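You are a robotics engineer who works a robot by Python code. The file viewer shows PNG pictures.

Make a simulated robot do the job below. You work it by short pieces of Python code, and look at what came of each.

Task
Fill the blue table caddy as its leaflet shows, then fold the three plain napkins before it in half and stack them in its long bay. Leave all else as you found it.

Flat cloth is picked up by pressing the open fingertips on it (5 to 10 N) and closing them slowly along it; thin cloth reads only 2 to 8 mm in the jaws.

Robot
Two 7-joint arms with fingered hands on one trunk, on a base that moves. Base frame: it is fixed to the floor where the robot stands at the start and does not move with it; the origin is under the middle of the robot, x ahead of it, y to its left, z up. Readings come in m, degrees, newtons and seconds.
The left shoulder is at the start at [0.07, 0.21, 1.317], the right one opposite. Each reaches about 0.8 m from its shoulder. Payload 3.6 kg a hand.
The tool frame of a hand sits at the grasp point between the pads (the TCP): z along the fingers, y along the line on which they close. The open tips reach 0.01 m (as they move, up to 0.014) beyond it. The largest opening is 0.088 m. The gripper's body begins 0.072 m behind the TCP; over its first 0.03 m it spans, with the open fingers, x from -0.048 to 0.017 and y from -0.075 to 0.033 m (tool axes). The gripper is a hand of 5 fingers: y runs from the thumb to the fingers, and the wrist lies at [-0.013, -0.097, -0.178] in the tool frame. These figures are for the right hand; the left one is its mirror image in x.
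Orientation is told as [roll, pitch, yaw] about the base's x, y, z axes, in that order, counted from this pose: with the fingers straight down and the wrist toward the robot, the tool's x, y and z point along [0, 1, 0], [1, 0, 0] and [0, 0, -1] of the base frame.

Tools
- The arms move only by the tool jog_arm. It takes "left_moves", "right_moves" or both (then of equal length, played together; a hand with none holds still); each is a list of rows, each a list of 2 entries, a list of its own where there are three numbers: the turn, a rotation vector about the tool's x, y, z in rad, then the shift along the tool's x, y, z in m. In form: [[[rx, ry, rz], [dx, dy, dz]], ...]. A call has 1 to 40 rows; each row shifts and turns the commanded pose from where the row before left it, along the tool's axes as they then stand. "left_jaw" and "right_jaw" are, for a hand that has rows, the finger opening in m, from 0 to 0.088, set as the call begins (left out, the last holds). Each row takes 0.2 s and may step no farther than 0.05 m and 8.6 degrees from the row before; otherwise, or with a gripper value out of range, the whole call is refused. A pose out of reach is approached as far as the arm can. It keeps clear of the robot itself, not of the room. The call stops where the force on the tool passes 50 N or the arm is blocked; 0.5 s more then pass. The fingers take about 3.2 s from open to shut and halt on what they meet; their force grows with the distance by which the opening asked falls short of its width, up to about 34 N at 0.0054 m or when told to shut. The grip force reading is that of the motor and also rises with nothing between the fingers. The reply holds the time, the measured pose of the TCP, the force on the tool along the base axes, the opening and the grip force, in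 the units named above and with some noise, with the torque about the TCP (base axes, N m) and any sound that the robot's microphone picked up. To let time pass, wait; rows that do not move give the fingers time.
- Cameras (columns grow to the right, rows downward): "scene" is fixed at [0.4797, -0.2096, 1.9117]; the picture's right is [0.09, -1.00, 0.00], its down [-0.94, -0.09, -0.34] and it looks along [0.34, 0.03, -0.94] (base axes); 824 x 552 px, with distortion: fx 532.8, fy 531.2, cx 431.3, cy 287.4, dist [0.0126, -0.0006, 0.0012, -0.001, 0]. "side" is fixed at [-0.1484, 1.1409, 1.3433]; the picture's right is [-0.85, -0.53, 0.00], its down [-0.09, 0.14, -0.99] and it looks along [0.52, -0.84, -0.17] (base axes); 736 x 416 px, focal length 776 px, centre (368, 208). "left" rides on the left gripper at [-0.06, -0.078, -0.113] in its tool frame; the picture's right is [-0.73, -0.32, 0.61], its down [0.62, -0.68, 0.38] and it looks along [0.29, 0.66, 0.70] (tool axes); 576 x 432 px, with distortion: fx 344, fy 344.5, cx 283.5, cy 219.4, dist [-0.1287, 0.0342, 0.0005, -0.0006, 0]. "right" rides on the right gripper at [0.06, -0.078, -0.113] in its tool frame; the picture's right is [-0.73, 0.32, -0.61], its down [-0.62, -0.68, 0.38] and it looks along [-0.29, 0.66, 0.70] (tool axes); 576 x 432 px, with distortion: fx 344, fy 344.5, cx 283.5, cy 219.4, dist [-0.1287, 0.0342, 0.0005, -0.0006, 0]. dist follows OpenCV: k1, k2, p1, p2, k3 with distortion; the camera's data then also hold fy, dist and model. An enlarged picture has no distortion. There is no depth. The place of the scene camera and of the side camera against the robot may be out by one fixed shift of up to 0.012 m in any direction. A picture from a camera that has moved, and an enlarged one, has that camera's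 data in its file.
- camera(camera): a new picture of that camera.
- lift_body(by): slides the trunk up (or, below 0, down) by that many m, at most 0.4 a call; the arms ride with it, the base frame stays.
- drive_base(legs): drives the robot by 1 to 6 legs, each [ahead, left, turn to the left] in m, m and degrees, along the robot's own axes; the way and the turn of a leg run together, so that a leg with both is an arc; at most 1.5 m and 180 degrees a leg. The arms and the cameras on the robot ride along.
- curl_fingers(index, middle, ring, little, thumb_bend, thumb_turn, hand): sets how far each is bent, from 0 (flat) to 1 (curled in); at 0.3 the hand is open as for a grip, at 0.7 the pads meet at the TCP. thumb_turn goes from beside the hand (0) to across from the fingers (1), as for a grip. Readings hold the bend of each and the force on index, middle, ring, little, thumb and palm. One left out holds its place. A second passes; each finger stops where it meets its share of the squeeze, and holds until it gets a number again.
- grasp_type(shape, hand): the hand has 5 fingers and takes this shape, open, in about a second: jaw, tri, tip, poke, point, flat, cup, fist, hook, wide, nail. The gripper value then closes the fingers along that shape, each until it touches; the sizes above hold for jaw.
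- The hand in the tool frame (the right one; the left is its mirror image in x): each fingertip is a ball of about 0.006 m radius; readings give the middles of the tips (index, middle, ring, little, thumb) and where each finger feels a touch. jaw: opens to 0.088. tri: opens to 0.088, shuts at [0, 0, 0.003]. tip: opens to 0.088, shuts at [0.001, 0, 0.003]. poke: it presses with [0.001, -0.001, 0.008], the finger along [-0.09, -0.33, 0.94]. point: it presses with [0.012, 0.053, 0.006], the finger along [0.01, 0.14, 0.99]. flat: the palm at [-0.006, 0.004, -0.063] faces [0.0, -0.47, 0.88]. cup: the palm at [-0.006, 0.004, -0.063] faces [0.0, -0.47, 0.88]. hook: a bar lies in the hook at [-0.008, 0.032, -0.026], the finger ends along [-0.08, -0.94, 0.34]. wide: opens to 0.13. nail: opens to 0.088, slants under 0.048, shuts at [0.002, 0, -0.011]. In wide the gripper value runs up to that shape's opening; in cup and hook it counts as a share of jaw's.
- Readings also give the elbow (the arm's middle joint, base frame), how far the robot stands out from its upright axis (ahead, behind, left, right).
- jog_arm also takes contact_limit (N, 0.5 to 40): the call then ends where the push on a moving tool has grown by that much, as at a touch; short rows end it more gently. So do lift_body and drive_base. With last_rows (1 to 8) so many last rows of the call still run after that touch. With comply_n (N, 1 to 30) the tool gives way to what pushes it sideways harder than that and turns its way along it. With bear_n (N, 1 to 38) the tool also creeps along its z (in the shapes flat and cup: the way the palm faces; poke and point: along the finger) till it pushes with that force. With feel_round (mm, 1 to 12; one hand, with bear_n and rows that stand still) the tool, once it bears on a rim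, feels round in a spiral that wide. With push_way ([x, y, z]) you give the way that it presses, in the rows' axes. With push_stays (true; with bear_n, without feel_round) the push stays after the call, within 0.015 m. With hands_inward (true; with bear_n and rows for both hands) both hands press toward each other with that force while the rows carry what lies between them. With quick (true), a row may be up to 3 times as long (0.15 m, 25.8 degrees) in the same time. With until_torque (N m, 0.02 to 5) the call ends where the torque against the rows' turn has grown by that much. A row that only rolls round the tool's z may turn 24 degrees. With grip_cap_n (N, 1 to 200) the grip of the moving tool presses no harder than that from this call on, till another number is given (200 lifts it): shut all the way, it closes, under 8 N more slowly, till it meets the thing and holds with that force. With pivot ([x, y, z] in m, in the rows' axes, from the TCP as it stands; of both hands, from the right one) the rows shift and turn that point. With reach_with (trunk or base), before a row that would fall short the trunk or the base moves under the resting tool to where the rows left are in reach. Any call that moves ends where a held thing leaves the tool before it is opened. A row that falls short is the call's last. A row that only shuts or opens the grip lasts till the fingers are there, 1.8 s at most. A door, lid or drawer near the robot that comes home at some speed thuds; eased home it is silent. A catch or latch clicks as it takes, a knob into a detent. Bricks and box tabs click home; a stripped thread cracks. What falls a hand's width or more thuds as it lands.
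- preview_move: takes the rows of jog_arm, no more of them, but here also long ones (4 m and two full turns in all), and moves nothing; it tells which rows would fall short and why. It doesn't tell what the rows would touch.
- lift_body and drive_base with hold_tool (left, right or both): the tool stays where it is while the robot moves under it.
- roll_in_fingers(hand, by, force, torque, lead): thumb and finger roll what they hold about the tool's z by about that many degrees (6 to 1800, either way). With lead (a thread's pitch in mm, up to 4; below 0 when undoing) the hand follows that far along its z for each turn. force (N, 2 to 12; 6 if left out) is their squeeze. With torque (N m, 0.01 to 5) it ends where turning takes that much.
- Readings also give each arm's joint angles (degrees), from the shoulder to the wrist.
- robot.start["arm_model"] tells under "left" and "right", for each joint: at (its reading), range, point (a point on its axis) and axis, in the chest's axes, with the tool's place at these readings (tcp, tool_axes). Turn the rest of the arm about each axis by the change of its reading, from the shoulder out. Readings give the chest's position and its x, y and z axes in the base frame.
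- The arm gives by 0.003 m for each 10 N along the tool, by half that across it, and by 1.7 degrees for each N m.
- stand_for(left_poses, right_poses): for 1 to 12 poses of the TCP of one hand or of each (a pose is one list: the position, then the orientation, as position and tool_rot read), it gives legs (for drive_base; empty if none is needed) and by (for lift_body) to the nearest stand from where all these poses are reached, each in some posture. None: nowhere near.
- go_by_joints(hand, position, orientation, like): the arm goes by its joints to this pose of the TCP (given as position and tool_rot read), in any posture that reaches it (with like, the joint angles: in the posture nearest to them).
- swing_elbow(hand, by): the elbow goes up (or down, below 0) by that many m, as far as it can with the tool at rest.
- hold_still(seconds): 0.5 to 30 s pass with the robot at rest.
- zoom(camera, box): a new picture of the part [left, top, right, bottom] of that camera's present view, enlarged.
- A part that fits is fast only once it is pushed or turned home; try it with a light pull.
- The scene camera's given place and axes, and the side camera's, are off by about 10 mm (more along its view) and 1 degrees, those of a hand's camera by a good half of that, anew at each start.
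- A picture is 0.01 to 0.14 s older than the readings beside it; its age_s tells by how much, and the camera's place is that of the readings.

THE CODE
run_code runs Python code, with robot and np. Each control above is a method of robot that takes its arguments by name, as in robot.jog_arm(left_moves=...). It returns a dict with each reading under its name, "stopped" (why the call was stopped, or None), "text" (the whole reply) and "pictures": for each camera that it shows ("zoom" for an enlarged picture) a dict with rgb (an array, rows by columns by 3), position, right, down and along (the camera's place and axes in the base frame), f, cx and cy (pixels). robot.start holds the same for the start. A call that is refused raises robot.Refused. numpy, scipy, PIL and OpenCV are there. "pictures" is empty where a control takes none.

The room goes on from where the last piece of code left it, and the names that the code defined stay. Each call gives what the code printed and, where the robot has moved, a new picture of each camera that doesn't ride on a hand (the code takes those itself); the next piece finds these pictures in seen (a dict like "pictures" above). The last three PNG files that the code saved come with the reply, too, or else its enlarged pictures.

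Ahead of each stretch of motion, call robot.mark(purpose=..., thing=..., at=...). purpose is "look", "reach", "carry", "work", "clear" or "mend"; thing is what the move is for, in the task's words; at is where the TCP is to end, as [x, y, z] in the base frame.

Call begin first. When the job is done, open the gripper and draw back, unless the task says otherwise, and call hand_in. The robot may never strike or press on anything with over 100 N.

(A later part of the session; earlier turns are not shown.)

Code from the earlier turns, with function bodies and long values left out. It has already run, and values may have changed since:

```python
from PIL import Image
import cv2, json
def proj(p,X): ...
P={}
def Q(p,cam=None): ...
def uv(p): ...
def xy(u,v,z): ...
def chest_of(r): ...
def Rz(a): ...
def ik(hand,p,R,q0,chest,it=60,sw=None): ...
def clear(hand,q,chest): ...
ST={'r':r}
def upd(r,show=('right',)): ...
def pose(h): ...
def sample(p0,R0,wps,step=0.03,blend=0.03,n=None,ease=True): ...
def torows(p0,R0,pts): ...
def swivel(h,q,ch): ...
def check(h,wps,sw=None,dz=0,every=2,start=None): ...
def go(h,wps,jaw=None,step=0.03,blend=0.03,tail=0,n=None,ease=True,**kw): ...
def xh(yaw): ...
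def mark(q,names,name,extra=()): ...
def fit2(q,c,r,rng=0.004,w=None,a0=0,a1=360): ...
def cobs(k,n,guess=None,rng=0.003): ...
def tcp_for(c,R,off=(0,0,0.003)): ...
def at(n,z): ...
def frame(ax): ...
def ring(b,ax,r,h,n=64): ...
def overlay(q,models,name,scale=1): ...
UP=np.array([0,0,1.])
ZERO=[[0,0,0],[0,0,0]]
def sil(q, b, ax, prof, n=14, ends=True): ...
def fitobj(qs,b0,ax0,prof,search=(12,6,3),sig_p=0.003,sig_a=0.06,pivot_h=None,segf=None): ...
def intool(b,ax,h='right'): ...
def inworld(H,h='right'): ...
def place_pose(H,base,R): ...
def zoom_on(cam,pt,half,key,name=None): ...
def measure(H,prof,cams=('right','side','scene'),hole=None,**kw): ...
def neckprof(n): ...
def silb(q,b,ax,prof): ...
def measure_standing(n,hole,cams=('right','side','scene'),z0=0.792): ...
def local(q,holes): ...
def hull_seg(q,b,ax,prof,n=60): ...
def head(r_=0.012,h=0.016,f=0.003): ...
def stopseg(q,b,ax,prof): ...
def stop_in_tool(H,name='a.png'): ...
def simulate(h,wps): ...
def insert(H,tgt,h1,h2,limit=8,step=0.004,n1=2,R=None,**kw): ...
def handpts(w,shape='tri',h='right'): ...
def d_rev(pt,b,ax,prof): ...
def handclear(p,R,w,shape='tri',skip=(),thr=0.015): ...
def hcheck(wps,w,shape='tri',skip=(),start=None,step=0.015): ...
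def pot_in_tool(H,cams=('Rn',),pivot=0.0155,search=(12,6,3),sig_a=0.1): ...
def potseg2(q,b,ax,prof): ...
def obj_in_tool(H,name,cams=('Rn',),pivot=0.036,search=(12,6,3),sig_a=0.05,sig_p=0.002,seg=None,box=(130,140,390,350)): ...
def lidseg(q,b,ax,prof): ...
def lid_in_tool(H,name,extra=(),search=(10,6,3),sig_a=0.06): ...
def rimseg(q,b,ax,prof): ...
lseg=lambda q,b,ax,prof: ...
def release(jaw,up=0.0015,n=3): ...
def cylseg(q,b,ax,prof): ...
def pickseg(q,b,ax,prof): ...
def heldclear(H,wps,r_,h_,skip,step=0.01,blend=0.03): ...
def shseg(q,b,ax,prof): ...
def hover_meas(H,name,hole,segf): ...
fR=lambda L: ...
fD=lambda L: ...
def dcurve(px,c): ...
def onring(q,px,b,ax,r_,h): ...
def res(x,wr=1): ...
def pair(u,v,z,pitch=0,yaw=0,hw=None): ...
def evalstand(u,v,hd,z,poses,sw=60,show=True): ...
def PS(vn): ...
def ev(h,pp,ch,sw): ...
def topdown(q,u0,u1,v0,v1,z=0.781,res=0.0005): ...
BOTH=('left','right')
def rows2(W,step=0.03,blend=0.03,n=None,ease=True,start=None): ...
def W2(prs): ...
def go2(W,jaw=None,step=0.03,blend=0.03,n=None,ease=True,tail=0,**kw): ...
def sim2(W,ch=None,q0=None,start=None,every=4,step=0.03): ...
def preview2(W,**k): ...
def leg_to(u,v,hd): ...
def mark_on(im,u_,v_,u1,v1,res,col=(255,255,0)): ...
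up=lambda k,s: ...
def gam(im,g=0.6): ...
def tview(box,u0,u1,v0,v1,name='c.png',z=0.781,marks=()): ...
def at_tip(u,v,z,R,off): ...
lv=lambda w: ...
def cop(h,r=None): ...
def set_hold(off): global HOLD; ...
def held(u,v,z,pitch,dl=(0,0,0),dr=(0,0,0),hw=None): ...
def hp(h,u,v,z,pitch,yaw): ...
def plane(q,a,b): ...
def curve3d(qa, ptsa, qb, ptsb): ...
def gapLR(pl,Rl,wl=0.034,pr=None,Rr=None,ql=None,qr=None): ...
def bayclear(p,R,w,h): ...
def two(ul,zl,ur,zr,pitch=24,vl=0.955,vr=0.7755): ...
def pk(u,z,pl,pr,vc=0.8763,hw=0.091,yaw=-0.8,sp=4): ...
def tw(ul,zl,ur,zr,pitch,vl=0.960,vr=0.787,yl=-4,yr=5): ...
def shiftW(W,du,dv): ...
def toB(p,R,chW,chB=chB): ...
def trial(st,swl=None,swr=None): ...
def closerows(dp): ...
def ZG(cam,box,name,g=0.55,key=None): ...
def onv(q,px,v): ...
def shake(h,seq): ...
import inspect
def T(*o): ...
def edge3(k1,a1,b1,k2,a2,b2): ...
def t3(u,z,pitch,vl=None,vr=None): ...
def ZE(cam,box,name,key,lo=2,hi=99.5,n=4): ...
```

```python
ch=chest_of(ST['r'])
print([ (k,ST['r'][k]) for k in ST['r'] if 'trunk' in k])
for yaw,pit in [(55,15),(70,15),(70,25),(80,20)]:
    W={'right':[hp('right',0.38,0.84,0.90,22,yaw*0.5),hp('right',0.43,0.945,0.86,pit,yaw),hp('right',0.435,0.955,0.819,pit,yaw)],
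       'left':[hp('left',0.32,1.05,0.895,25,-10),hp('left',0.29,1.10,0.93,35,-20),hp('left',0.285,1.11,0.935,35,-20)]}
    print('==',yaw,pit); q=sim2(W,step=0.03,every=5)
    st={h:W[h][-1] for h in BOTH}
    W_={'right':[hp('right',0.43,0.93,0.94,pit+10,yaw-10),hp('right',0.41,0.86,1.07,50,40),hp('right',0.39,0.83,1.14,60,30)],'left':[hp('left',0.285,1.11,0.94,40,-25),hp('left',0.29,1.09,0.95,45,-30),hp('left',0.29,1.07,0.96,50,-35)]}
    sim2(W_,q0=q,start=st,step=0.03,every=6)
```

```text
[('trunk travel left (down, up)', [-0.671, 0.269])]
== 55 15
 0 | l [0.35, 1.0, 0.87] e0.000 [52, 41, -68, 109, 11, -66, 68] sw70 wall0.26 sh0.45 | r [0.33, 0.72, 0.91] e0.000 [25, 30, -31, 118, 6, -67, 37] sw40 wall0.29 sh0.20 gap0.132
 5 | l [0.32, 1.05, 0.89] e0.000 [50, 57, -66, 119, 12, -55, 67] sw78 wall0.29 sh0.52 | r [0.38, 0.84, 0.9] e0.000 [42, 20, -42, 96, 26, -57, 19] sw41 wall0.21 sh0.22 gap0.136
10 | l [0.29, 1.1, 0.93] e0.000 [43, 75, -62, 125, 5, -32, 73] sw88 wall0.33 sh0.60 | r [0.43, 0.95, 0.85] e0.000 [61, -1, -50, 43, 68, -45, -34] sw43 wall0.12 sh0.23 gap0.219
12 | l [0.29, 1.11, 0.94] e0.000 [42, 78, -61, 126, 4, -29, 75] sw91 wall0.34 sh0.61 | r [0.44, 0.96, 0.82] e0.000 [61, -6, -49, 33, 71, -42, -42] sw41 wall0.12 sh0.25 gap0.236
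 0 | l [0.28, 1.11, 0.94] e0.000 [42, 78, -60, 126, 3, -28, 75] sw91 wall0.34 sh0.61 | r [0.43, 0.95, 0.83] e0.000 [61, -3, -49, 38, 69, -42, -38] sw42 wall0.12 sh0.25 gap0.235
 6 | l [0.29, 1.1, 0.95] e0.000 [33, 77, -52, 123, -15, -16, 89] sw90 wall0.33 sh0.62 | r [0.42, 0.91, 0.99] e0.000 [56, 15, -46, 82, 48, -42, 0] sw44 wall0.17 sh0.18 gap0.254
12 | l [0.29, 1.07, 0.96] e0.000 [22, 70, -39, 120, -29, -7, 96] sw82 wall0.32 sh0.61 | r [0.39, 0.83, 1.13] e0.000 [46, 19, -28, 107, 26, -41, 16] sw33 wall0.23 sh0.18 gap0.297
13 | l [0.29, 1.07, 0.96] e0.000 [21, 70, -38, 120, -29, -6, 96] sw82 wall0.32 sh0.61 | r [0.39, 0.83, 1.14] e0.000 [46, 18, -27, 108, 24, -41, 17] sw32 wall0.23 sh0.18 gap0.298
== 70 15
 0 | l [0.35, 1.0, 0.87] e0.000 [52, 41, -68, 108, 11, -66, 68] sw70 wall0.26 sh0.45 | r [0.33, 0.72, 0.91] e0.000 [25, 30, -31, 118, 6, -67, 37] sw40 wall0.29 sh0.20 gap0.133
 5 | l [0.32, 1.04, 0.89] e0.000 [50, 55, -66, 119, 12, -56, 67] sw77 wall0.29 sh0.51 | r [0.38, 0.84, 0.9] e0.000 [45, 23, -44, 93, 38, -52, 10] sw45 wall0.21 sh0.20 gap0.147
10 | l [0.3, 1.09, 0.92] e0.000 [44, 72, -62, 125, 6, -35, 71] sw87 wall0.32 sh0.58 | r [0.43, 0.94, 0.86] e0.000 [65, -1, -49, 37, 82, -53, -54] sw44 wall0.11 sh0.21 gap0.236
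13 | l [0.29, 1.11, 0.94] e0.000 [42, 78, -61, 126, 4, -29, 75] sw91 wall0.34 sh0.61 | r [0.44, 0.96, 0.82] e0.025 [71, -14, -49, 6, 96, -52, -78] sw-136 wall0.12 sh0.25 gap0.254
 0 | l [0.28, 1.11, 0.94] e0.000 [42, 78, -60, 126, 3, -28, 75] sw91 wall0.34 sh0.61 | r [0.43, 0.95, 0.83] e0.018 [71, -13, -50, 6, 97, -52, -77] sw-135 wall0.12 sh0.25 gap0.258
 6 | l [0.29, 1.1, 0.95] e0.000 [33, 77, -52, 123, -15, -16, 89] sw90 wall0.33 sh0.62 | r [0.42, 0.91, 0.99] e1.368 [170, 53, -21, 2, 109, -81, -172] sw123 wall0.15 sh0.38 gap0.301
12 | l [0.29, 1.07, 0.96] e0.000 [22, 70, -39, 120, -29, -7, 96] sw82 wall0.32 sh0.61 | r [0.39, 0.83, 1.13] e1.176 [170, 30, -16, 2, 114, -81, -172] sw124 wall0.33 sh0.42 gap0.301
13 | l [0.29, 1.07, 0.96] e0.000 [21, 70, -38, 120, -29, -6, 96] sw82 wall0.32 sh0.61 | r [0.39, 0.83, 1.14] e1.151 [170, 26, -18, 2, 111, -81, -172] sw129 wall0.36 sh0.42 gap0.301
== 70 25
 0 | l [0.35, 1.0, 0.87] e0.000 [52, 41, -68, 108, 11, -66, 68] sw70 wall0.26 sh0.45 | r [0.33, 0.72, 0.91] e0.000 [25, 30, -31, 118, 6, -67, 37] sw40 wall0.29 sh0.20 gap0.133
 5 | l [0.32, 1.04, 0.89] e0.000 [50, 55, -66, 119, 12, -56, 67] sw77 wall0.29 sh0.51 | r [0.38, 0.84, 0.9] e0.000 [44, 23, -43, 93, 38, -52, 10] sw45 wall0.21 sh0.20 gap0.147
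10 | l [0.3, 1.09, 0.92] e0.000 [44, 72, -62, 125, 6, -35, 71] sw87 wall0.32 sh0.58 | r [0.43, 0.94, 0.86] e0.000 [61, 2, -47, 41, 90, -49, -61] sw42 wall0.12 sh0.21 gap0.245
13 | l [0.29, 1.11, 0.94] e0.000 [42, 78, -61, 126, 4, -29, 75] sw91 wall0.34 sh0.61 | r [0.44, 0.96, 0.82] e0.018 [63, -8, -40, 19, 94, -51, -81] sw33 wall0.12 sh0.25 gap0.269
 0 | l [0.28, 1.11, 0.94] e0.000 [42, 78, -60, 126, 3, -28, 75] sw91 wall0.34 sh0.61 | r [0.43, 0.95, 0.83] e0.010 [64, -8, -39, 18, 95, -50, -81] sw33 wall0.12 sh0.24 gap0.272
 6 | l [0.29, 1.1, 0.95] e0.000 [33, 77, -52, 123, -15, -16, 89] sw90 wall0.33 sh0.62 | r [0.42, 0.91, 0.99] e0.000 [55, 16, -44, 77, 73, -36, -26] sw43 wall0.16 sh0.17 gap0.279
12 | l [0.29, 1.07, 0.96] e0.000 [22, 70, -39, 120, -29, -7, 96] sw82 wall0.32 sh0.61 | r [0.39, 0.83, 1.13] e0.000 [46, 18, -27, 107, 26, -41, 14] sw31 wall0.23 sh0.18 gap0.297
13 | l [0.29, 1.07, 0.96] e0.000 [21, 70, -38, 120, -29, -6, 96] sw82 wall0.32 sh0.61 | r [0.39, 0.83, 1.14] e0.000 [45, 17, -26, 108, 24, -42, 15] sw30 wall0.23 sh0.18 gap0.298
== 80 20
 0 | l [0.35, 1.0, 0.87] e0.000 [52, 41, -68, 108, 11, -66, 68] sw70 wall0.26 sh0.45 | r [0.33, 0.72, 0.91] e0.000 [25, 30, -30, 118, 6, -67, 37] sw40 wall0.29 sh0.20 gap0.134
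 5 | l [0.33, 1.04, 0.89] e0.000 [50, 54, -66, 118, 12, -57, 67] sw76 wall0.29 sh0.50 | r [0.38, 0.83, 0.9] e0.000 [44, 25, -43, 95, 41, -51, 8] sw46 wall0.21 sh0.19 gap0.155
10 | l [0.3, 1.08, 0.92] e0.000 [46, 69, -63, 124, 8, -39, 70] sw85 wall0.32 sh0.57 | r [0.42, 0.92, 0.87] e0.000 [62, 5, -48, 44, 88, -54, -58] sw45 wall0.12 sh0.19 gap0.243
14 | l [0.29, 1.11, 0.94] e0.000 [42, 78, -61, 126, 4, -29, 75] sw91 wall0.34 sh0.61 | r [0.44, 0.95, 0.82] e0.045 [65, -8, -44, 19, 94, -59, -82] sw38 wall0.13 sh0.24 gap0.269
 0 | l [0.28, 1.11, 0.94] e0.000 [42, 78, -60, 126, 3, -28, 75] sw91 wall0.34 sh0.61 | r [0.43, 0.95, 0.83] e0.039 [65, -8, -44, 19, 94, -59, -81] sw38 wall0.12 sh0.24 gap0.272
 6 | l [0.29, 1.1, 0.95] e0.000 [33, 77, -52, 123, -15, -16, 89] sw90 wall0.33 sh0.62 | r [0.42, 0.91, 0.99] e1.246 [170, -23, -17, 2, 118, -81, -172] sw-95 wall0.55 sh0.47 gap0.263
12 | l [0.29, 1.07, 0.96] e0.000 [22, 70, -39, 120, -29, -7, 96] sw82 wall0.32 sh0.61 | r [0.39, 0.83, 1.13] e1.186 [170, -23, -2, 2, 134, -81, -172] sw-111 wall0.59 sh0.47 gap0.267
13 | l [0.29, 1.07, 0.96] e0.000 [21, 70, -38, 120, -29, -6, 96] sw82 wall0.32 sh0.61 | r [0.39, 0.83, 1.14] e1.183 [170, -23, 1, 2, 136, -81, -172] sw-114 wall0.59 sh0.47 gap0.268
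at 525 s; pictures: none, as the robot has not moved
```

```python
def sim1(h,wps,q0=None,start=None,ch=None,every=4,step=0.03):
    ch=ch or chest_of(ST['r']); q=q0 if q0 is not None else ST['r'][h+'_joint angles']; st=start or pose(h)
    pts=sample(*st,wps,step,0.03,None,True)
    for i,(p,R) in enumerate(pts):
        q,e=ik(h,p,R,q,ch); c=clear(h,q,ch)
        if i%every==0 or i==len(pts)-1: print('%2d'%i,uv(p).round(3).tolist(),'e%.3f'%e,q.round().astype(int).tolist(),'sw%.0f'%swivel(h,q,ch),c)
    return q
for yaw,pit in [(-60,15),(-75,15),(-75,25)]:
    print('==',yaw,pit)
    w=[hp('left',0.39,0.985,0.895,20,yaw*0.5),hp('left',0.433,0.958,0.865,pit,yaw),hp('left',0.433,0.957,0.82,pit,yaw)]
    q=sim1('left',w,every=5)
    sim1('left',[hp('left',0.43,0.935,0.94,pit+10,yaw+10),hp('left',0.41,0.92,1.07,50,-45),hp('left',0.39,0.92,1.14,60,-35)],q0=q,start=w[-1],every=6)
print(robot.start['arm_model']['left'].keys() if isinstance(robot.start['arm_model']['left'],dict) else '')
print([j['range'] for j in robot.start['arm_model']['left']['joints']] if 'joints' in robot.start['arm_model']['left'] else robot.start['arm_model']['left'])
```

```text
== -60 15
 0 [0.355, 0.996, 0.868] e0.000 [53, 41, -68, 107, 12, -64, 66] sw70 {'shelf': (np.float64(0.449), 'cam'), 'wall': (np.float64(0.253), 'flange'), 'table': (np.float64(0.136), 'flange')}
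 5 [0.4, 0.979, 0.888] e0.000 [70, 42, -80, 88, 60, -31, 18] sw83 {'shelf': (np.float64(0.486), 'cam'), 'wall': (np.float64(0.182), 'flange'), 'table': (np.float64(0.159), 'flange')}
10 [0.433, 0.957, 0.829] e0.000 [67, 24, -74, 50, 112, -43, -56] sw76 {'shelf': (np.float64(0.51), 'flange'), 'wall': (np.float64(0.114), 'flange'), 'table': (np.float64(0.105), 'flange')}
11 [0.433, 0.957, 0.82] e0.000 [66, 24, -74, 49, 112, -43, -58] sw75 {'shelf': (np.float64(0.512), 'flange'), 'wall': (np.float64(0.114), 'flange'), 'table': (np.float64(0.097), 'flange')}
 0 [0.433, 0.955, 0.829] e0.000 [67, 25, -74, 51, 111, -41, -55] sw76 {'shelf': (np.float64(0.509), 'flange'), 'wall': (np.float64(0.116), 'flange'), 'table': (np.float64(0.104), 'flange')}
 6 [0.421, 0.929, 0.995] e0.000 [79, 40, -82, 85, 90, -17, -10] sw84 {'shelf': (np.float64(0.46), 'cam'), 'wall': (np.float64(0.163), 'flange'), 'table': (np.float64(0.233), 'cam')}
12 [0.39, 0.92, 1.14] e0.000 [56, 35, -43, 107, 25, -30, 37] sw53 {'shelf': (np.float64(0.429), 'cam'), 'wall': (np.float64(0.228), 'flange'), 'table': (np.float64(0.153), 'elbow')}
== -75 15
 0 [0.355, 0.996, 0.867] e0.000 [53, 41, -68, 107, 12, -64, 67] sw70 {'shelf': (np.float64(0.449), 'cam'), 'wall': (np.float64(0.254), 'flange'), 'table': (np.float64(0.135), 'flange')}
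 5 [0.387, 0.986, 0.893] e0.000 [68, 45, -78, 94, 53, -32, 25] sw82 {'shelf': (np.float64(0.491), 'cam'), 'wall': (np.float64(0.198), 'flange'), 'table': (np.float64(0.161), 'flange')}
10 [0.423, 0.964, 0.872] e0.000 [71, 28, -74, 54, 116, -49, -59] sw76 {'shelf': (np.float64(0.51), 'flange'), 'wall': (np.float64(0.116), 'flange'), 'table': (np.float64(0.147), 'flange')}
14 [0.433, 0.957, 0.82] e0.001 [72, 7, -69, 11, 122, -66, -90] sw83 {'shelf': (np.float64(0.517), 'flange'), 'wall': (np.float64(0.094), 'flange'), 'table': (np.float64(0.097), 'flange')}
 0 [0.433, 0.955, 0.828] e0.013 [74, 2, -68, 2, 123, -69, -94] sw-112 {'shelf': (np.float64(0.506), 'flange'), 'wall': (np.float64(0.093), 'flange'), 'table': (np.float64(0.107), 'flange')}
 6 [0.424, 0.93, 0.982] e1.278 [170, -23, -16, 2, 118, -81, -172] sw-97 {'shelf': (np.float64(0.503), 'cam'), 'wall': (np.float64(0.558), 'cam'), 'table': (np.float64(0.33), 'upper')}
12 [0.392, 0.92, 1.132] e1.188 [170, -23, 0, 2, 135, -81, -172] sw-113 {'shelf': (np.float64(0.528), 'cam'), 'wall': (np.float64(0.59), 'wrist'), 'table': (np.float64(0.33), 'upper')}
13 [0.39, 0.92, 1.14] e1.185 [170, -23, 3, 2, 138, -81, -172] sw-116 {'shelf': (np.float64(0.537), 'cam'), 'wall': (np.float64(0.589), 'wrist'), 'table': (np.float64(0.33), 'upper')}
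== -75 25
 0 [0.355, 0.996, 0.867] e0.000 [53, 41, -68, 107, 12, -64, 67] sw70 {'shelf': (np.float64(0.449), 'cam'), 'wall': (np.float64(0.254), 'flange'), 'table': (np.float64(0.135), 'flange')}
 5 [0.387, 0.986, 0.893] e0.000 [68, 45, -78, 94, 53, -32, 25] sw82 {'shelf': (np.float64(0.491), 'cam'), 'wall': (np.float64(0.198), 'flange'), 'table': (np.float64(0.161), 'flange')}
10 [0.423, 0.964, 0.872] e0.000 [66, 29, -68, 54, 121, -48, -67] sw72 {'shelf': (np.float64(0.524), 'flange'), 'wall': (np.float64(0.121), 'flange'), 'table': (np.float64(0.134), 'flange')}
14 [0.433, 0.957, 0.82] e0.005 [70, 6, -61, 6, 128, -69, -99] sw-117 {'shelf': (np.float64(0.537), 'flange'), 'wall': (np.float64(0.102), 'flange'), 'table': (np.float64(0.081), 'flange')}
 0 [0.433, 0.955, 0.829] e0.000 [70, 7, -61, 7, 128, -69, -98] sw-118 {'shelf': (np.float64(0.535), 'flange'), 'wall': (np.float64(0.099), 'flange'), 'table': (np.float64(0.088), 'flange')}
 6 [0.421, 0.929, 0.995] e1.327 [170, -19, 11, 2, 150, -81, -172] sw-127 {'shelf': (np.float64(0.585), 'cam'), 'wall': (np.float64(0.586), 'wrist'), 'table': (np.float64(0.33), 'upper')}
12 [0.39, 0.92, 1.14] e1.223 [170, -7, 19, 2, 159, -81, -172] sw-164 {'shelf': (np.float64(0.676), 'fore'), 'wall': (np.float64(0.579), 'wrist'), 'table': (np.float64(0.33), 'upper')}
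dict_keys(['at', 'range', 'point', 'axis', 'slides', 'tcp', 'tool_axes'])
{'at': [101.67, 24.17, -107.46, 99.68, 60.46, -68.52, 84.91], 'range': [[-66.0, 170.0], [-23.0, 147.0], [-147.0, 147.0], [2.0, 144.0], [-164.0, 164.0], [-81.0, 81.0], [-172.0, 172.0]], 'point': [[0.0675, 0.1435, 0.0002], [0.0675, 0.2114, 0.0001], [0.1497, 0.2491, 0.0172], [0.3544, 0.3117, 0.0509], [0.4089, 0.2328, 0.0327], [0.4658, 0.0493, -0.0151], [0.499, 0.0493, -0.0589]], 'axis': [[0.0, -1.0, 0.0008], [-0.2042, 0.0008, 0.9789], [-0.8931, -0.4097, -0.1859], [0.0745, 0.2729, -0.9592], [-0.2872, 0.9269, 0.2414], [-0.7941, -0.0895, -0.6012], [-0.6036, 0.0003, 0.7973]], 'slides': [False, False, False, False, False, False, False], 'tcp': [0.5631, 0.0366, -0.1927], 'tool_axes': [[-0.0005, 1.0, -0.0007], [1.0, 0.0005, 0.0023], [0.0023, -0.0007, -1.0]]}
at 525 s; pictures: none, as the robot has not moved
```

```python
w=[hp('left',0.385,0.99,0.895,18,-25),hp('left',0.438,0.960,0.875,13,-54),hp('left',0.440,0.959,0.838,12,-54)]
q=sim1('left',w+[hp('left',0.440,0.959,0.812,12,-54)],every=20)
robot.mark(purpose='mend',thing='white napkin',at=xy(0.440,0.959,0.812).tolist())
r=upd(robot.grasp_type(shape='tip',hand='left'),('left',)); print(r['left_fingertips'])
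r=go('left',w,jaw=0.036,step=0.02,blend=0.03)
p,R=pose('left'); print([uv(p+R@np.array(t)).round(4).tolist() for t in r['left_fingertips']])
ZG('scene',[160,115,235,185],'a.png',0.9,'S5'); ZG('left',[170,200,450,410],'b.png',0.8,'L5')
```

```text
0 [0.355, 0.996, 0.868] e0.000 [53, 41, -68, 107, 13, -64, 66] sw70 {'shelf': (np.float64(0.448), 'cam'), 'wall': (np.float64(0.253), 'flange'), 'table': (np.float64(0.137), 'flange')}
11 [0.44, 0.959, 0.812] e0.000 [66, 23, -74, 49, 103, -40, -46] sw75 {'shelf': (np.float64(0.508), 'flange'), 'wall': (np.float64(0.112), 'flange'), 'table': (np.float64(0.093), 'flange')}
left uvz [0.3525 0.9968 0.8658] rot [-0.1, -20.4, -10.7] F [0.3, 0.2, -0.6] w 0.0762 g 0.1 q [52.2, 41.0, -68.0, 108.4, 10.6, -66.4, 68.2] elbow [0.037 1.261 0.992]
[[-0.0003, 0.0496, 0.0025], [0.0071, -0.0021, -0.0373], [0.0222, -0.006, -0.0419], [0.0298, -0.0076, -0.0482], [-0.0006, -0.0498, 0.0007]]
left uvz [0.4404 0.9587 0.8373] rot [-0.4, -12.1, -61.6] F [0.2, 0.9, 0.5] w 0.036 g 0.0 q [67.3, 24.9, -71.7, 54.4, 98.4, -42.5, -40.5] elbow [0.103 1.185 1.031]
["left joints allow a turn about the tool's z of: [20.0, -10.0]"]
  err mm [ 0.4 -0.3 -0.7] deg 0.4 sw 73 shelf (np.float64(0.5), 'flange') chest z 1.1348
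[[0.4538, 0.94, 0.839], [0.4404, 0.9734, 0.8755], [0.4484, 0.9842, 0.8812], [0.4554, 0.9921, 0.8873], [0.426, 0.9781, 0.8304]]
at 530 s; pictures: scene, side, a.png, b.png
```

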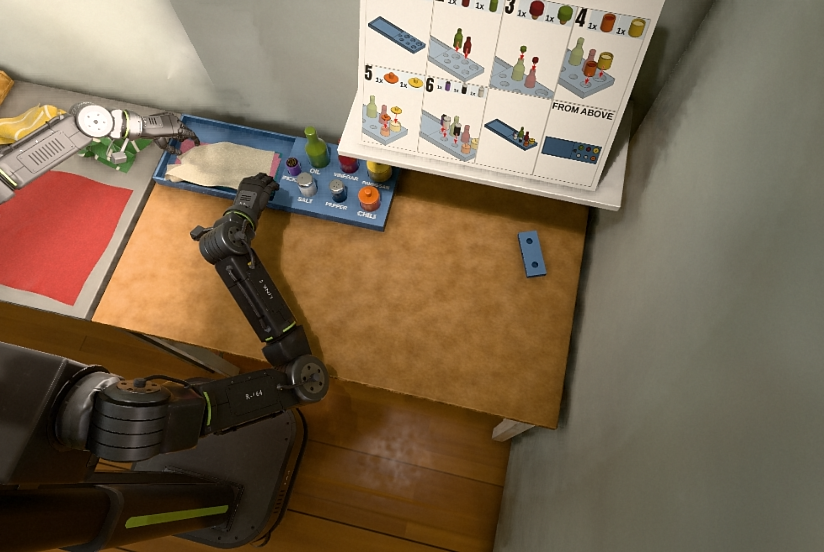

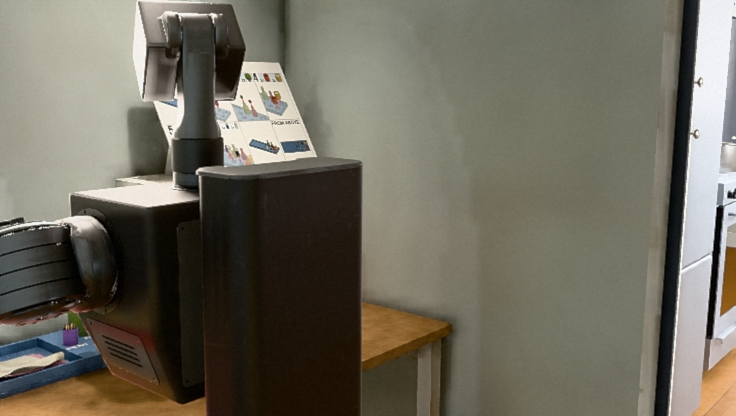

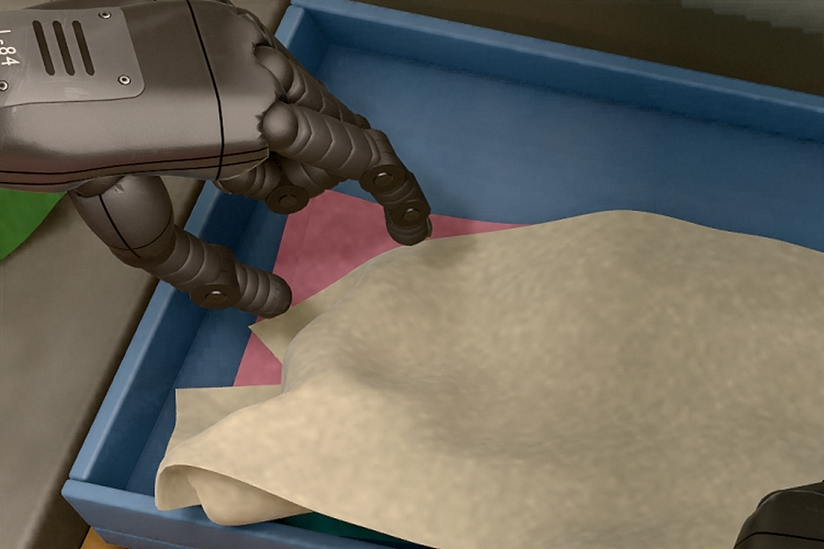

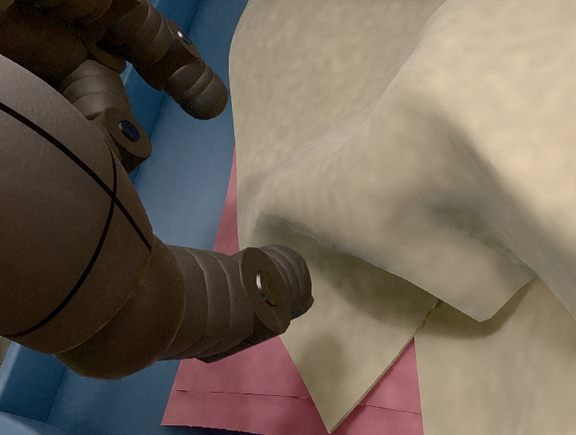

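```python
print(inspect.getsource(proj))
im=np.array(Image.open('b.png')).copy(); im2=np.array(Image.open('a.png')).copy()
p,R=pose('left')
for dz,col in [(-0.025,(255,0,0))]:
    for t in [(0,-0.024,0.002),(0,0.024,0.003),(0,0,0.003)]:
        X=p+R@np.array(t)+UP*dz
        for I,k in ((im,'L5'),(im2,'S5')):
            a=proj(Q(k),X); cv2.circle(I,(int(a[0]),int(a[1])),6,col,1)
Image.fromarray(im).save('b.png'); Image.fromarray(im2).save('a.png')
T(('L5',331,433),('S5',249,327))
print('far edge'); curve3d(Q('S5'),[(300,302),(340,278),(380,254),(420,243),(480,232),(530,225)],Q('L5'),[(331,433),(285,340),(245,270),(237,220),(234,140),(229,60),(245,0)])
print('overhang'); curve3d(Q('L5'),[(265,215),(330,245),(400,280),(483,321),(535,277)],Q('S5'),[(400,247),(360,268),(325,305),(295,338),(283,365),(281,392)])
```

```text
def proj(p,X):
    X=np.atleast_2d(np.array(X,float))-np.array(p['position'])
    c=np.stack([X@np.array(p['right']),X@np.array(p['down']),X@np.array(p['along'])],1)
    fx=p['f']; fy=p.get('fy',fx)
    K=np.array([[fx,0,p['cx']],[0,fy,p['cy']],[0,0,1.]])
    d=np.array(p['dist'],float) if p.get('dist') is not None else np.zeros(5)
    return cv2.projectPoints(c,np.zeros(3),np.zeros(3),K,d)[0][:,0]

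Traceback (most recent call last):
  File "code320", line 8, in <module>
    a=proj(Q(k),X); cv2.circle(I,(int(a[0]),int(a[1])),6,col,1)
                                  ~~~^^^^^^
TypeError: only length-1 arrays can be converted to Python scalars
at 530 s; pictures: none, as the robot has not moved
```

```python
im=np.array(Image.open('b.png')).copy(); im2=np.array(Image.open('a.png')).copy()
for t in [(0,-0.024,0.002),(0,0.024,0.003),(0,0,0.003)]:
    X=p+R@np.array(t)-UP*0.025
    for I,k in ((im,'L5'),(im2,'S5')):
        a=proj(Q(k),X)[0]; cv2.circle(I,(int(a[0]),int(a[1])),6,(255,0,0),1)
Image.fromarray(im).save('b.png'); Image.fromarray(im2).save('a.png')
T(('L5',331,433),('S5',249,327))
print('far edge'); curve3d(Q('S5'),[(300,302),(340,278),(380,254),(420,243),(480,232),(530,225)],Q('L5'),[(331,433),(285,340),(245,270),(237,220),(234,140),(229,60),(245,0)])
print('overhang'); curve3d(Q('L5'),[(265,215),(330,245),(400,280),(483,321),(535,277)],Q('S5'),[(400,247),(360,268),(325,305),(295,338),(283,365),(281,392)])
```

```text
[0.4308 0.9992 0.8008] [0. 0.]
far edge
(300, 302) [0.4441 0.9887 0.7986] 0.0 [299. 369.]
(340, 278) [0.4546 0.979  0.7999] 0.0 [272. 317.]
(380, 254) [0.4381 0.937  0.8501] 0.0 [230.  57.]
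(420, 243) [0.477  0.9647 0.7915] 0.0 [244. 264.]
(480, 232) [0.475  0.9362 0.8096] 0.0 [234. 144.]
(530, 225) [0.4742 0.9145 0.8216] 0.0 [229.  58.]
overhang
(265, 215) [0.4443 0.9613 0.8213] 0.0 [352. 277.]
(330, 245) [0.4233 0.9676 0.8226] 0.0 [305. 327.]
(400, 280) [0.4096 0.9718 0.8176] 0.0 [283. 371.]
(483, 321) [0.4024 0.9745 0.8081] 0.0044 [281. 392.]
(535, 277) [0.3934 0.9676 0.8179] 0.0081 [281. 392.]
at 530 s; pictures: b.png, a.png
```

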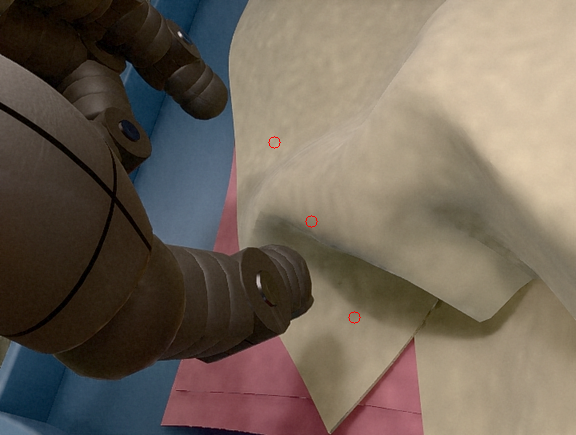

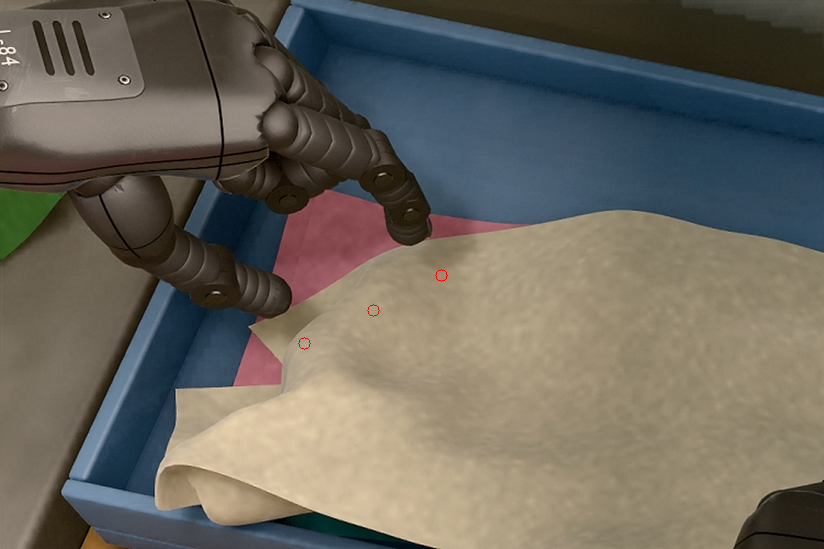

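```python
r=go('left',[hp('left',0.439,0.961,0.8125,12,-54)],step=0.008,contact_limit=4)
r=upd(robot.jog_arm(left_moves=[ZERO]*8,left_jaw=0.0,grip_cap_n=8),('left',)); print(r['left_fingertips'],r['left_finger forces'])
ZG('scene',[160,115,235,185],'a.png',0.9,'S5'); ZG('left',[170,200,450,410],'b.png',0.8,'L5')
```

```text
left uvz [0.4389 0.9617 0.8126] rot [0.3, -11.7, -61.8] F [0.1, 0.5, 0.1] w 0.036 g 0.2 q [64.9, 23.9, -71.0, 52.0, 98.4, -41.2, -43.9] elbow [0.1   1.179 1.02 ]
["left joints allow a turn about the tool's z of: [20.0, -10.0]"]
  err mm [-0.1  0.7  0.1] deg 0.4 sw 73 shelf (np.float64(0.51), 'flange') chest z 1.1348
left uvz [0.439  0.9617 0.8125] rot [0.3, -11.7, -61.8] F [0.0, 0.4, 0.0] w 0.0 g 8.2 q [64.9, 23.8, -71.0, 51.9, 98.4, -41.2, -43.9] elbow [0.1   1.179 1.02 ]
["left joints allow a turn about the tool's z of: [20.0, -10.0]"]
[[-0.0015, 0.006, 0.0042], [0.0066, -0.0019, -0.0497], [0.0201, -0.0043, -0.0545], [0.031, -0.0034, -0.0591], [-0.0006, -0.005, 0.0039]] [0.0, 0.0, 0.1, 0.0, 0.0, 0.0]
at 535 s; pictures: scene, side, a.png, b.png
```

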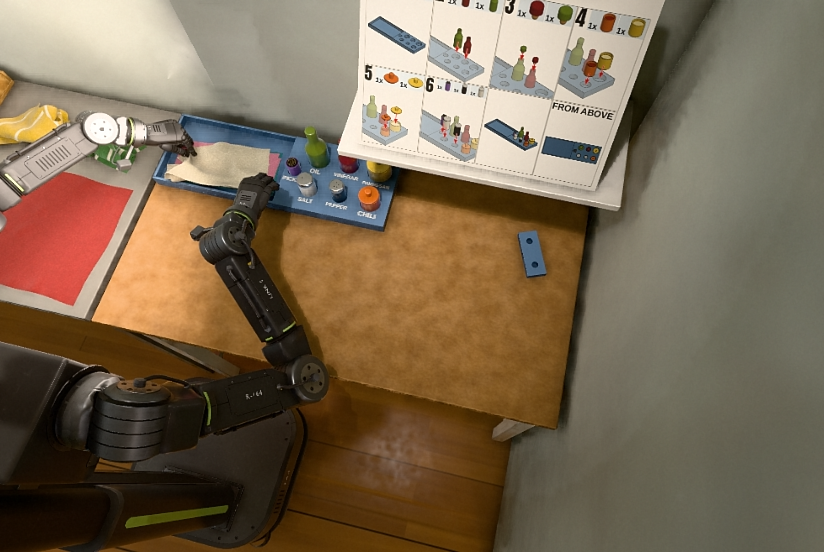

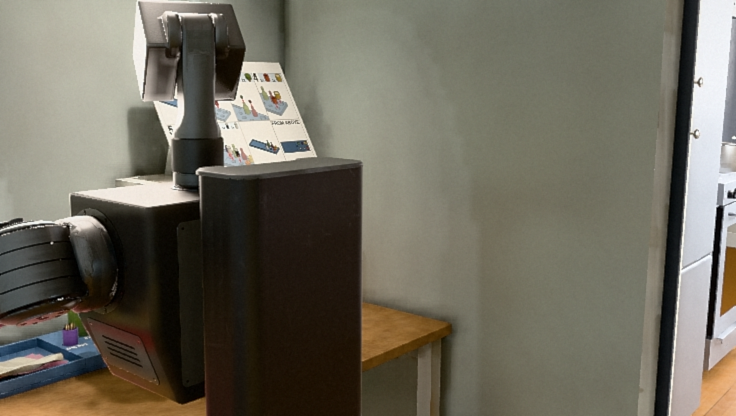

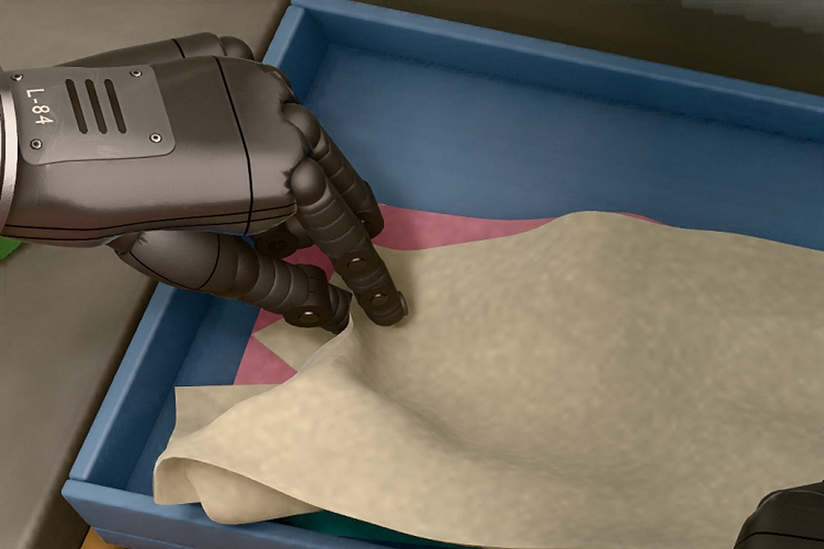

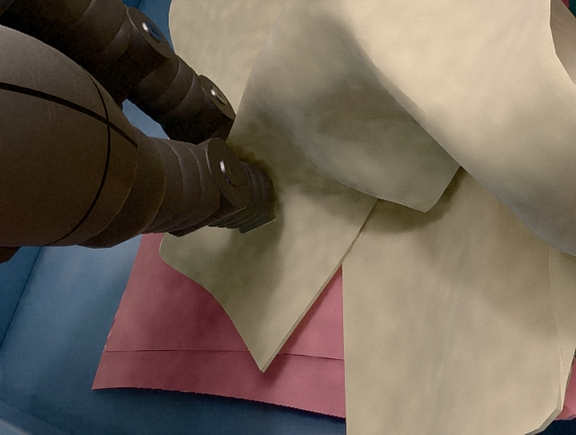

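```python
robot.mark(purpose='mend',thing='white napkin',at=xy(0.39,0.92,1.14).tolist())
r=go('left',[hp('left',0.436,0.955,0.875,18,-52)],step=0.014)
ZG('scene',[150,100,290,195],'a.png',0.9,'S5'); ZG('left',[130,160,500,432],'b.png',0.8,'L5')
```

```text
left uvz [0.4355 0.9553 0.8743] rot [-0.5, -18.0, -59.8] F [0.8, 0.2, -0.4] w 0.0 g 7.6 q [67.7, 30.5, -71.7, 64.9, 97.5, -37.5, -33.9] elbow [0.094 1.213 1.038]
["left joints allow a turn about the tool's z of: [40.0, 0.0]"]
  err mm [-0.5  0.3 -0.7] deg 0.5 sw 74 shelf (np.float64(0.495), 'cam') chest z 1.1348
at 537 s; pictures: scene, side, a.png, b.png
```

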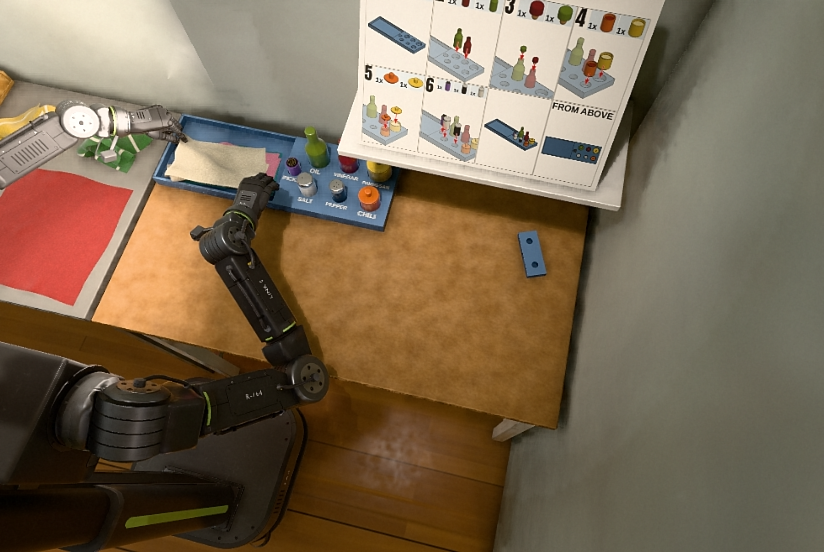

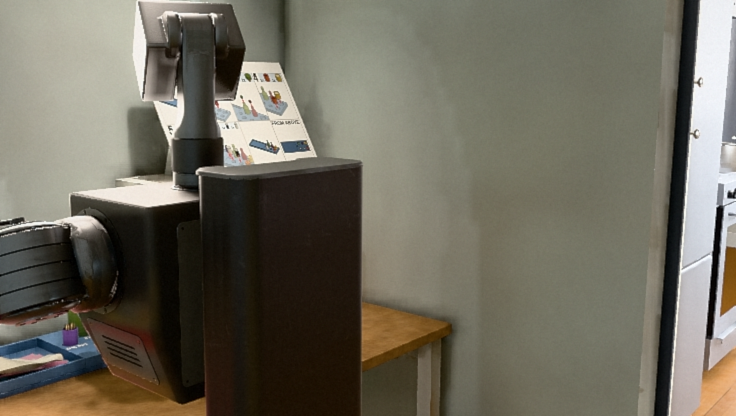

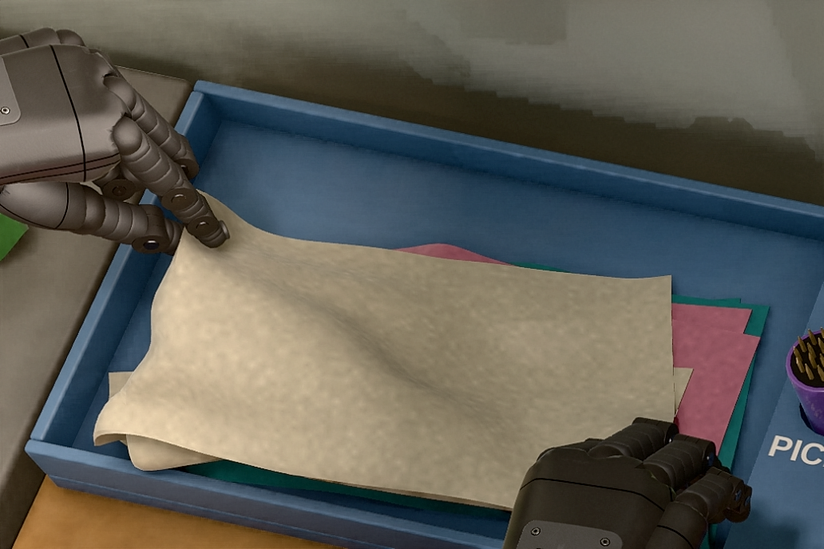

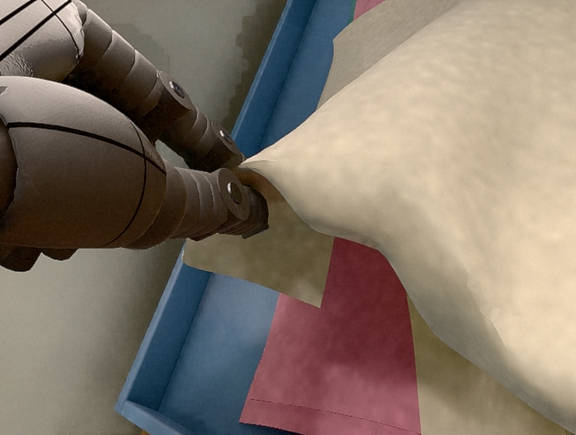

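```python
w=[hp('left',0.428,0.925,0.935,24,-38),hp('left',0.415,0.895,1.0,32,-12)]
sim1('left',w,every=20)
r=go('left',w,step=0.018)
r=upd(robot.lift_body(by=0.14),BOTH)
ZG('scene',[90,20,330,215],'a.png',0.8,'S5'); ZG('left',[0,0,576,432],'b.png',0.8,'L5'); ZG('right',[0,0,576,432],'c.png',0.7,'R5')
```

```text
0 [0.435, 0.952, 0.881] e0.000 [68, 31, -73, 67, 95, -36, -29] sw75 {'shelf': (np.float64(0.487), 'cam'), 'wall': (np.float64(0.129), 'flange'), 'table': (np.float64(0.152), 'flange')}
 8 [0.415, 0.895, 1.0] e0.000 [69, 27, -69, 98, 15, -63, 62] sw69 {'shelf': (np.float64(0.337), 'cam'), 'wall': (np.float64(0.207), 'flange'), 'table': (np.float64(0.187), 'elbow')}
left uvz [0.4146 0.8939 1.0006] rot [0.3, -32.1, -19.9] F [0.6, 1.0, -1.7] w 0.0 g 7.8 q [68.1, 26.4, -67.6, 98.4, 13.9, -64.0, 61.2] elbow [0.102 1.193 1.038]
["left joints allow a turn about the tool's z of: [50.0, -20.0]"]
  err mm [-0.4 -1.1  0.6] deg 0.3 sw 67 shelf (np.float64(0.337), 'cam') chest z 1.1346
left uvz [0.4152 0.8941 1.1395] rot [0.3, -32.1, -19.9] F [0.6, 0.8, -1.3] w 0.0 g 7.8 q [68.0, 26.4, -67.7, 98.3, 13.8, -63.9, 61.3] elbow [0.102 1.193 1.178]
right uvz [0.3252 0.7137 1.0447] rot [-0.2, -26.7, -3.7] F [0.4, 1.0, -0.3] w 0.0238 g 0.1 q [23.6, 30.5, -29.8, 119.7, 4.3, -68.3, 37.9] elbow [-0.045  0.518  1.036]
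at 543 s; pictures: scene, side, a.png, b.png, c.png
```

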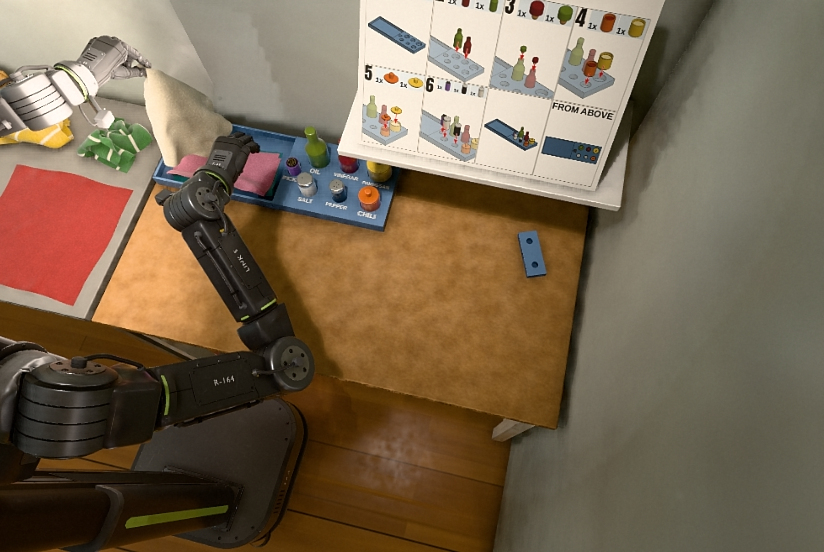

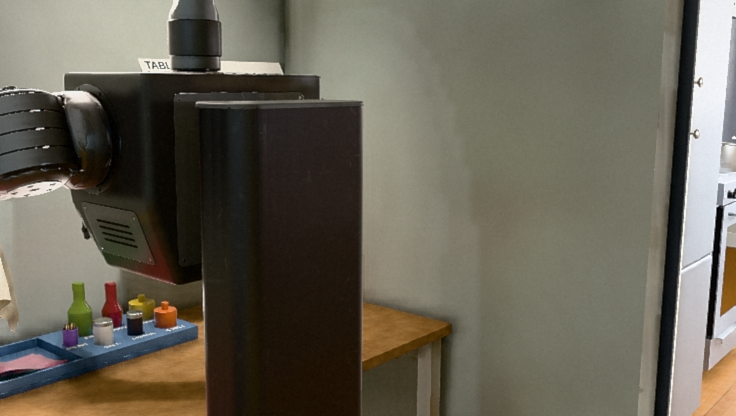

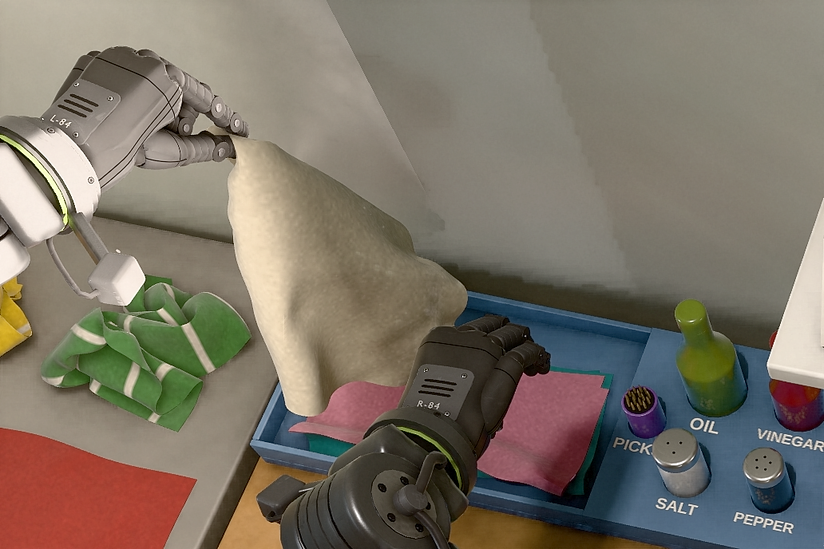

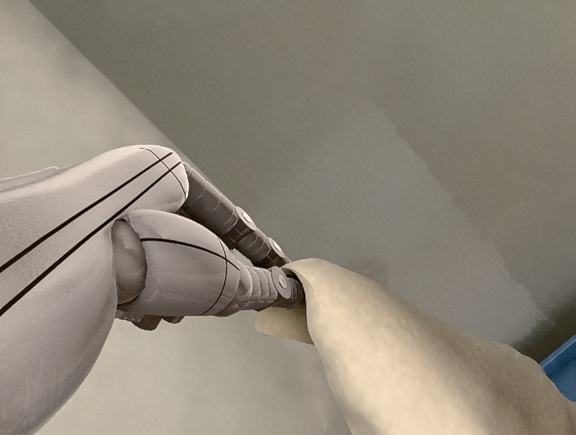

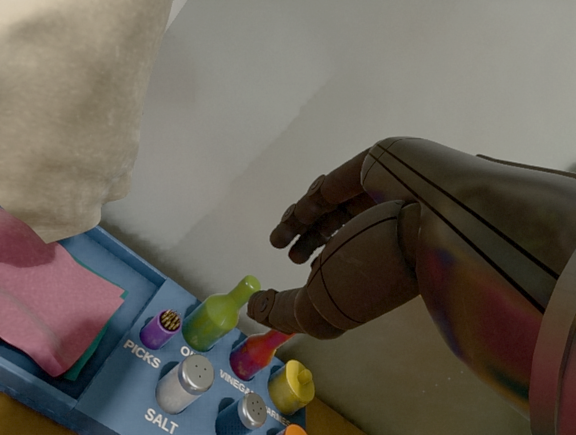

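```python
ZG('side',[0,235,70,345],'a.png',0.7,'D5'); ZG('right',[0,80,240,260],'b.png',0.8,'R6'); ZG('scene',[135,60,255,175],'c.png',0.9,'S6')
```

```text
at 545 s; pictures: a.png, b.png, c.png
```

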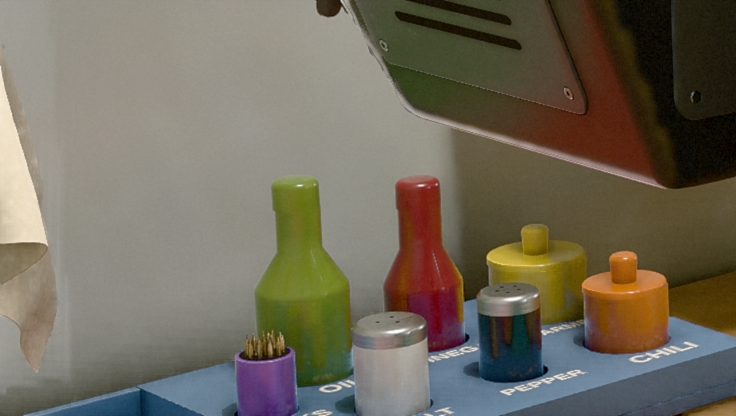

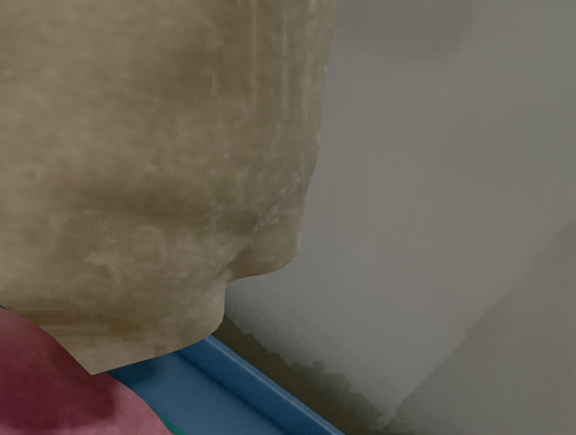

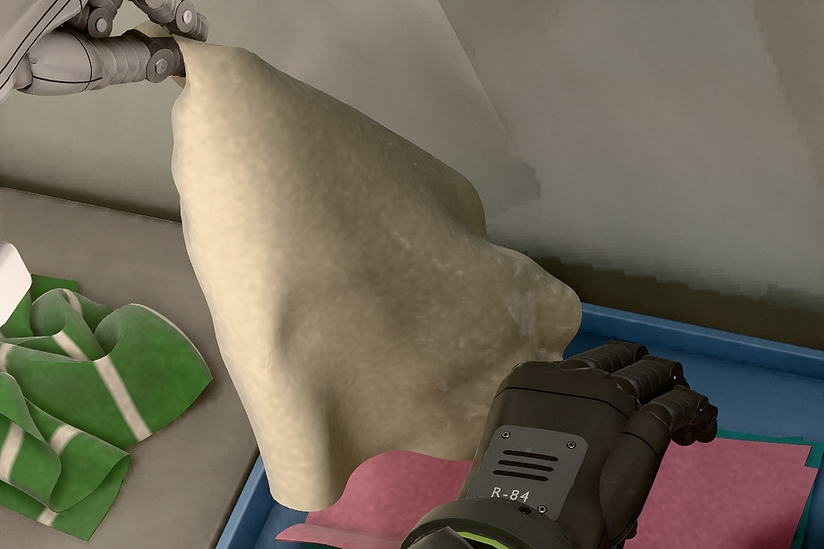

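```python
D_=T(('R6',92,374),('D5',37,372))
print('edge to C'); curve3d(Q('D5'),[(43,355),(50,335),(56,315),(56,285)],Q('R6'),[(92,374),(150,357),(210,335),(222,320),(226,283),(298,258)])
print('edge to B'); curve3d(Q('D5'),[(28,358),(21,335),(12,320),(1,316)],Q('R6'),[(92,374),(50,338),(20,314),(0,305)])
print('edge to B2'); curve3d(Q('R6'),[(70,355),(50,338),(20,314),(1,305)],Q('S6'),[(330,507),(345,480),(370,456),(400,450),(440,457),(475,460),(500,465)])
print(uv(Q('R6')['position']),uv(Q('D5')['position']))
```

```text
[0.4184 0.8415 0.8762] [0.0004 0.0004]
edge to C
(43, 355) [0.4224 0.8364 0.8829] 0.0 [122. 365.]
(50, 335) [0.4253 0.831  0.8912] 0.0001 [152. 356.]
(56, 315) [0.4272 0.8265 0.8999] 0.0 [178. 347.]
(56, 285) [0.4347 0.822  0.9127] 0.0 [219. 324.]
edge to B
(28, 358) [0.4087 0.8502 0.8878] 0.0 [ 61. 347.]
(21, 335) [0.3932 0.8599 0.905 ] 0.0 [ 13. 311.]
(12, 320) [0.3896 0.8628 0.9117] 0.0033 [  0. 305.]
(1, 316) [0.3921 0.8649 0.9119] 0.0057 [  0. 305.]
edge to B2
(70, 355) [0.3867 0.8394 0.9136] 0.0029 [500. 465.]
(50, 338) [0.3936 0.8478 0.9044] 0.0001 [500. 465.]
(20, 314) [0.3927 0.8577 0.9061] 0.0 [478. 461.]
(1, 305) [0.3936 0.8637 0.9038] 0.0 [469. 459.]
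[0.1982 0.7628 1.1101] [-0.9633  1.4848  1.3457]
at 545 s; pictures: none, as the robot has not moved
```

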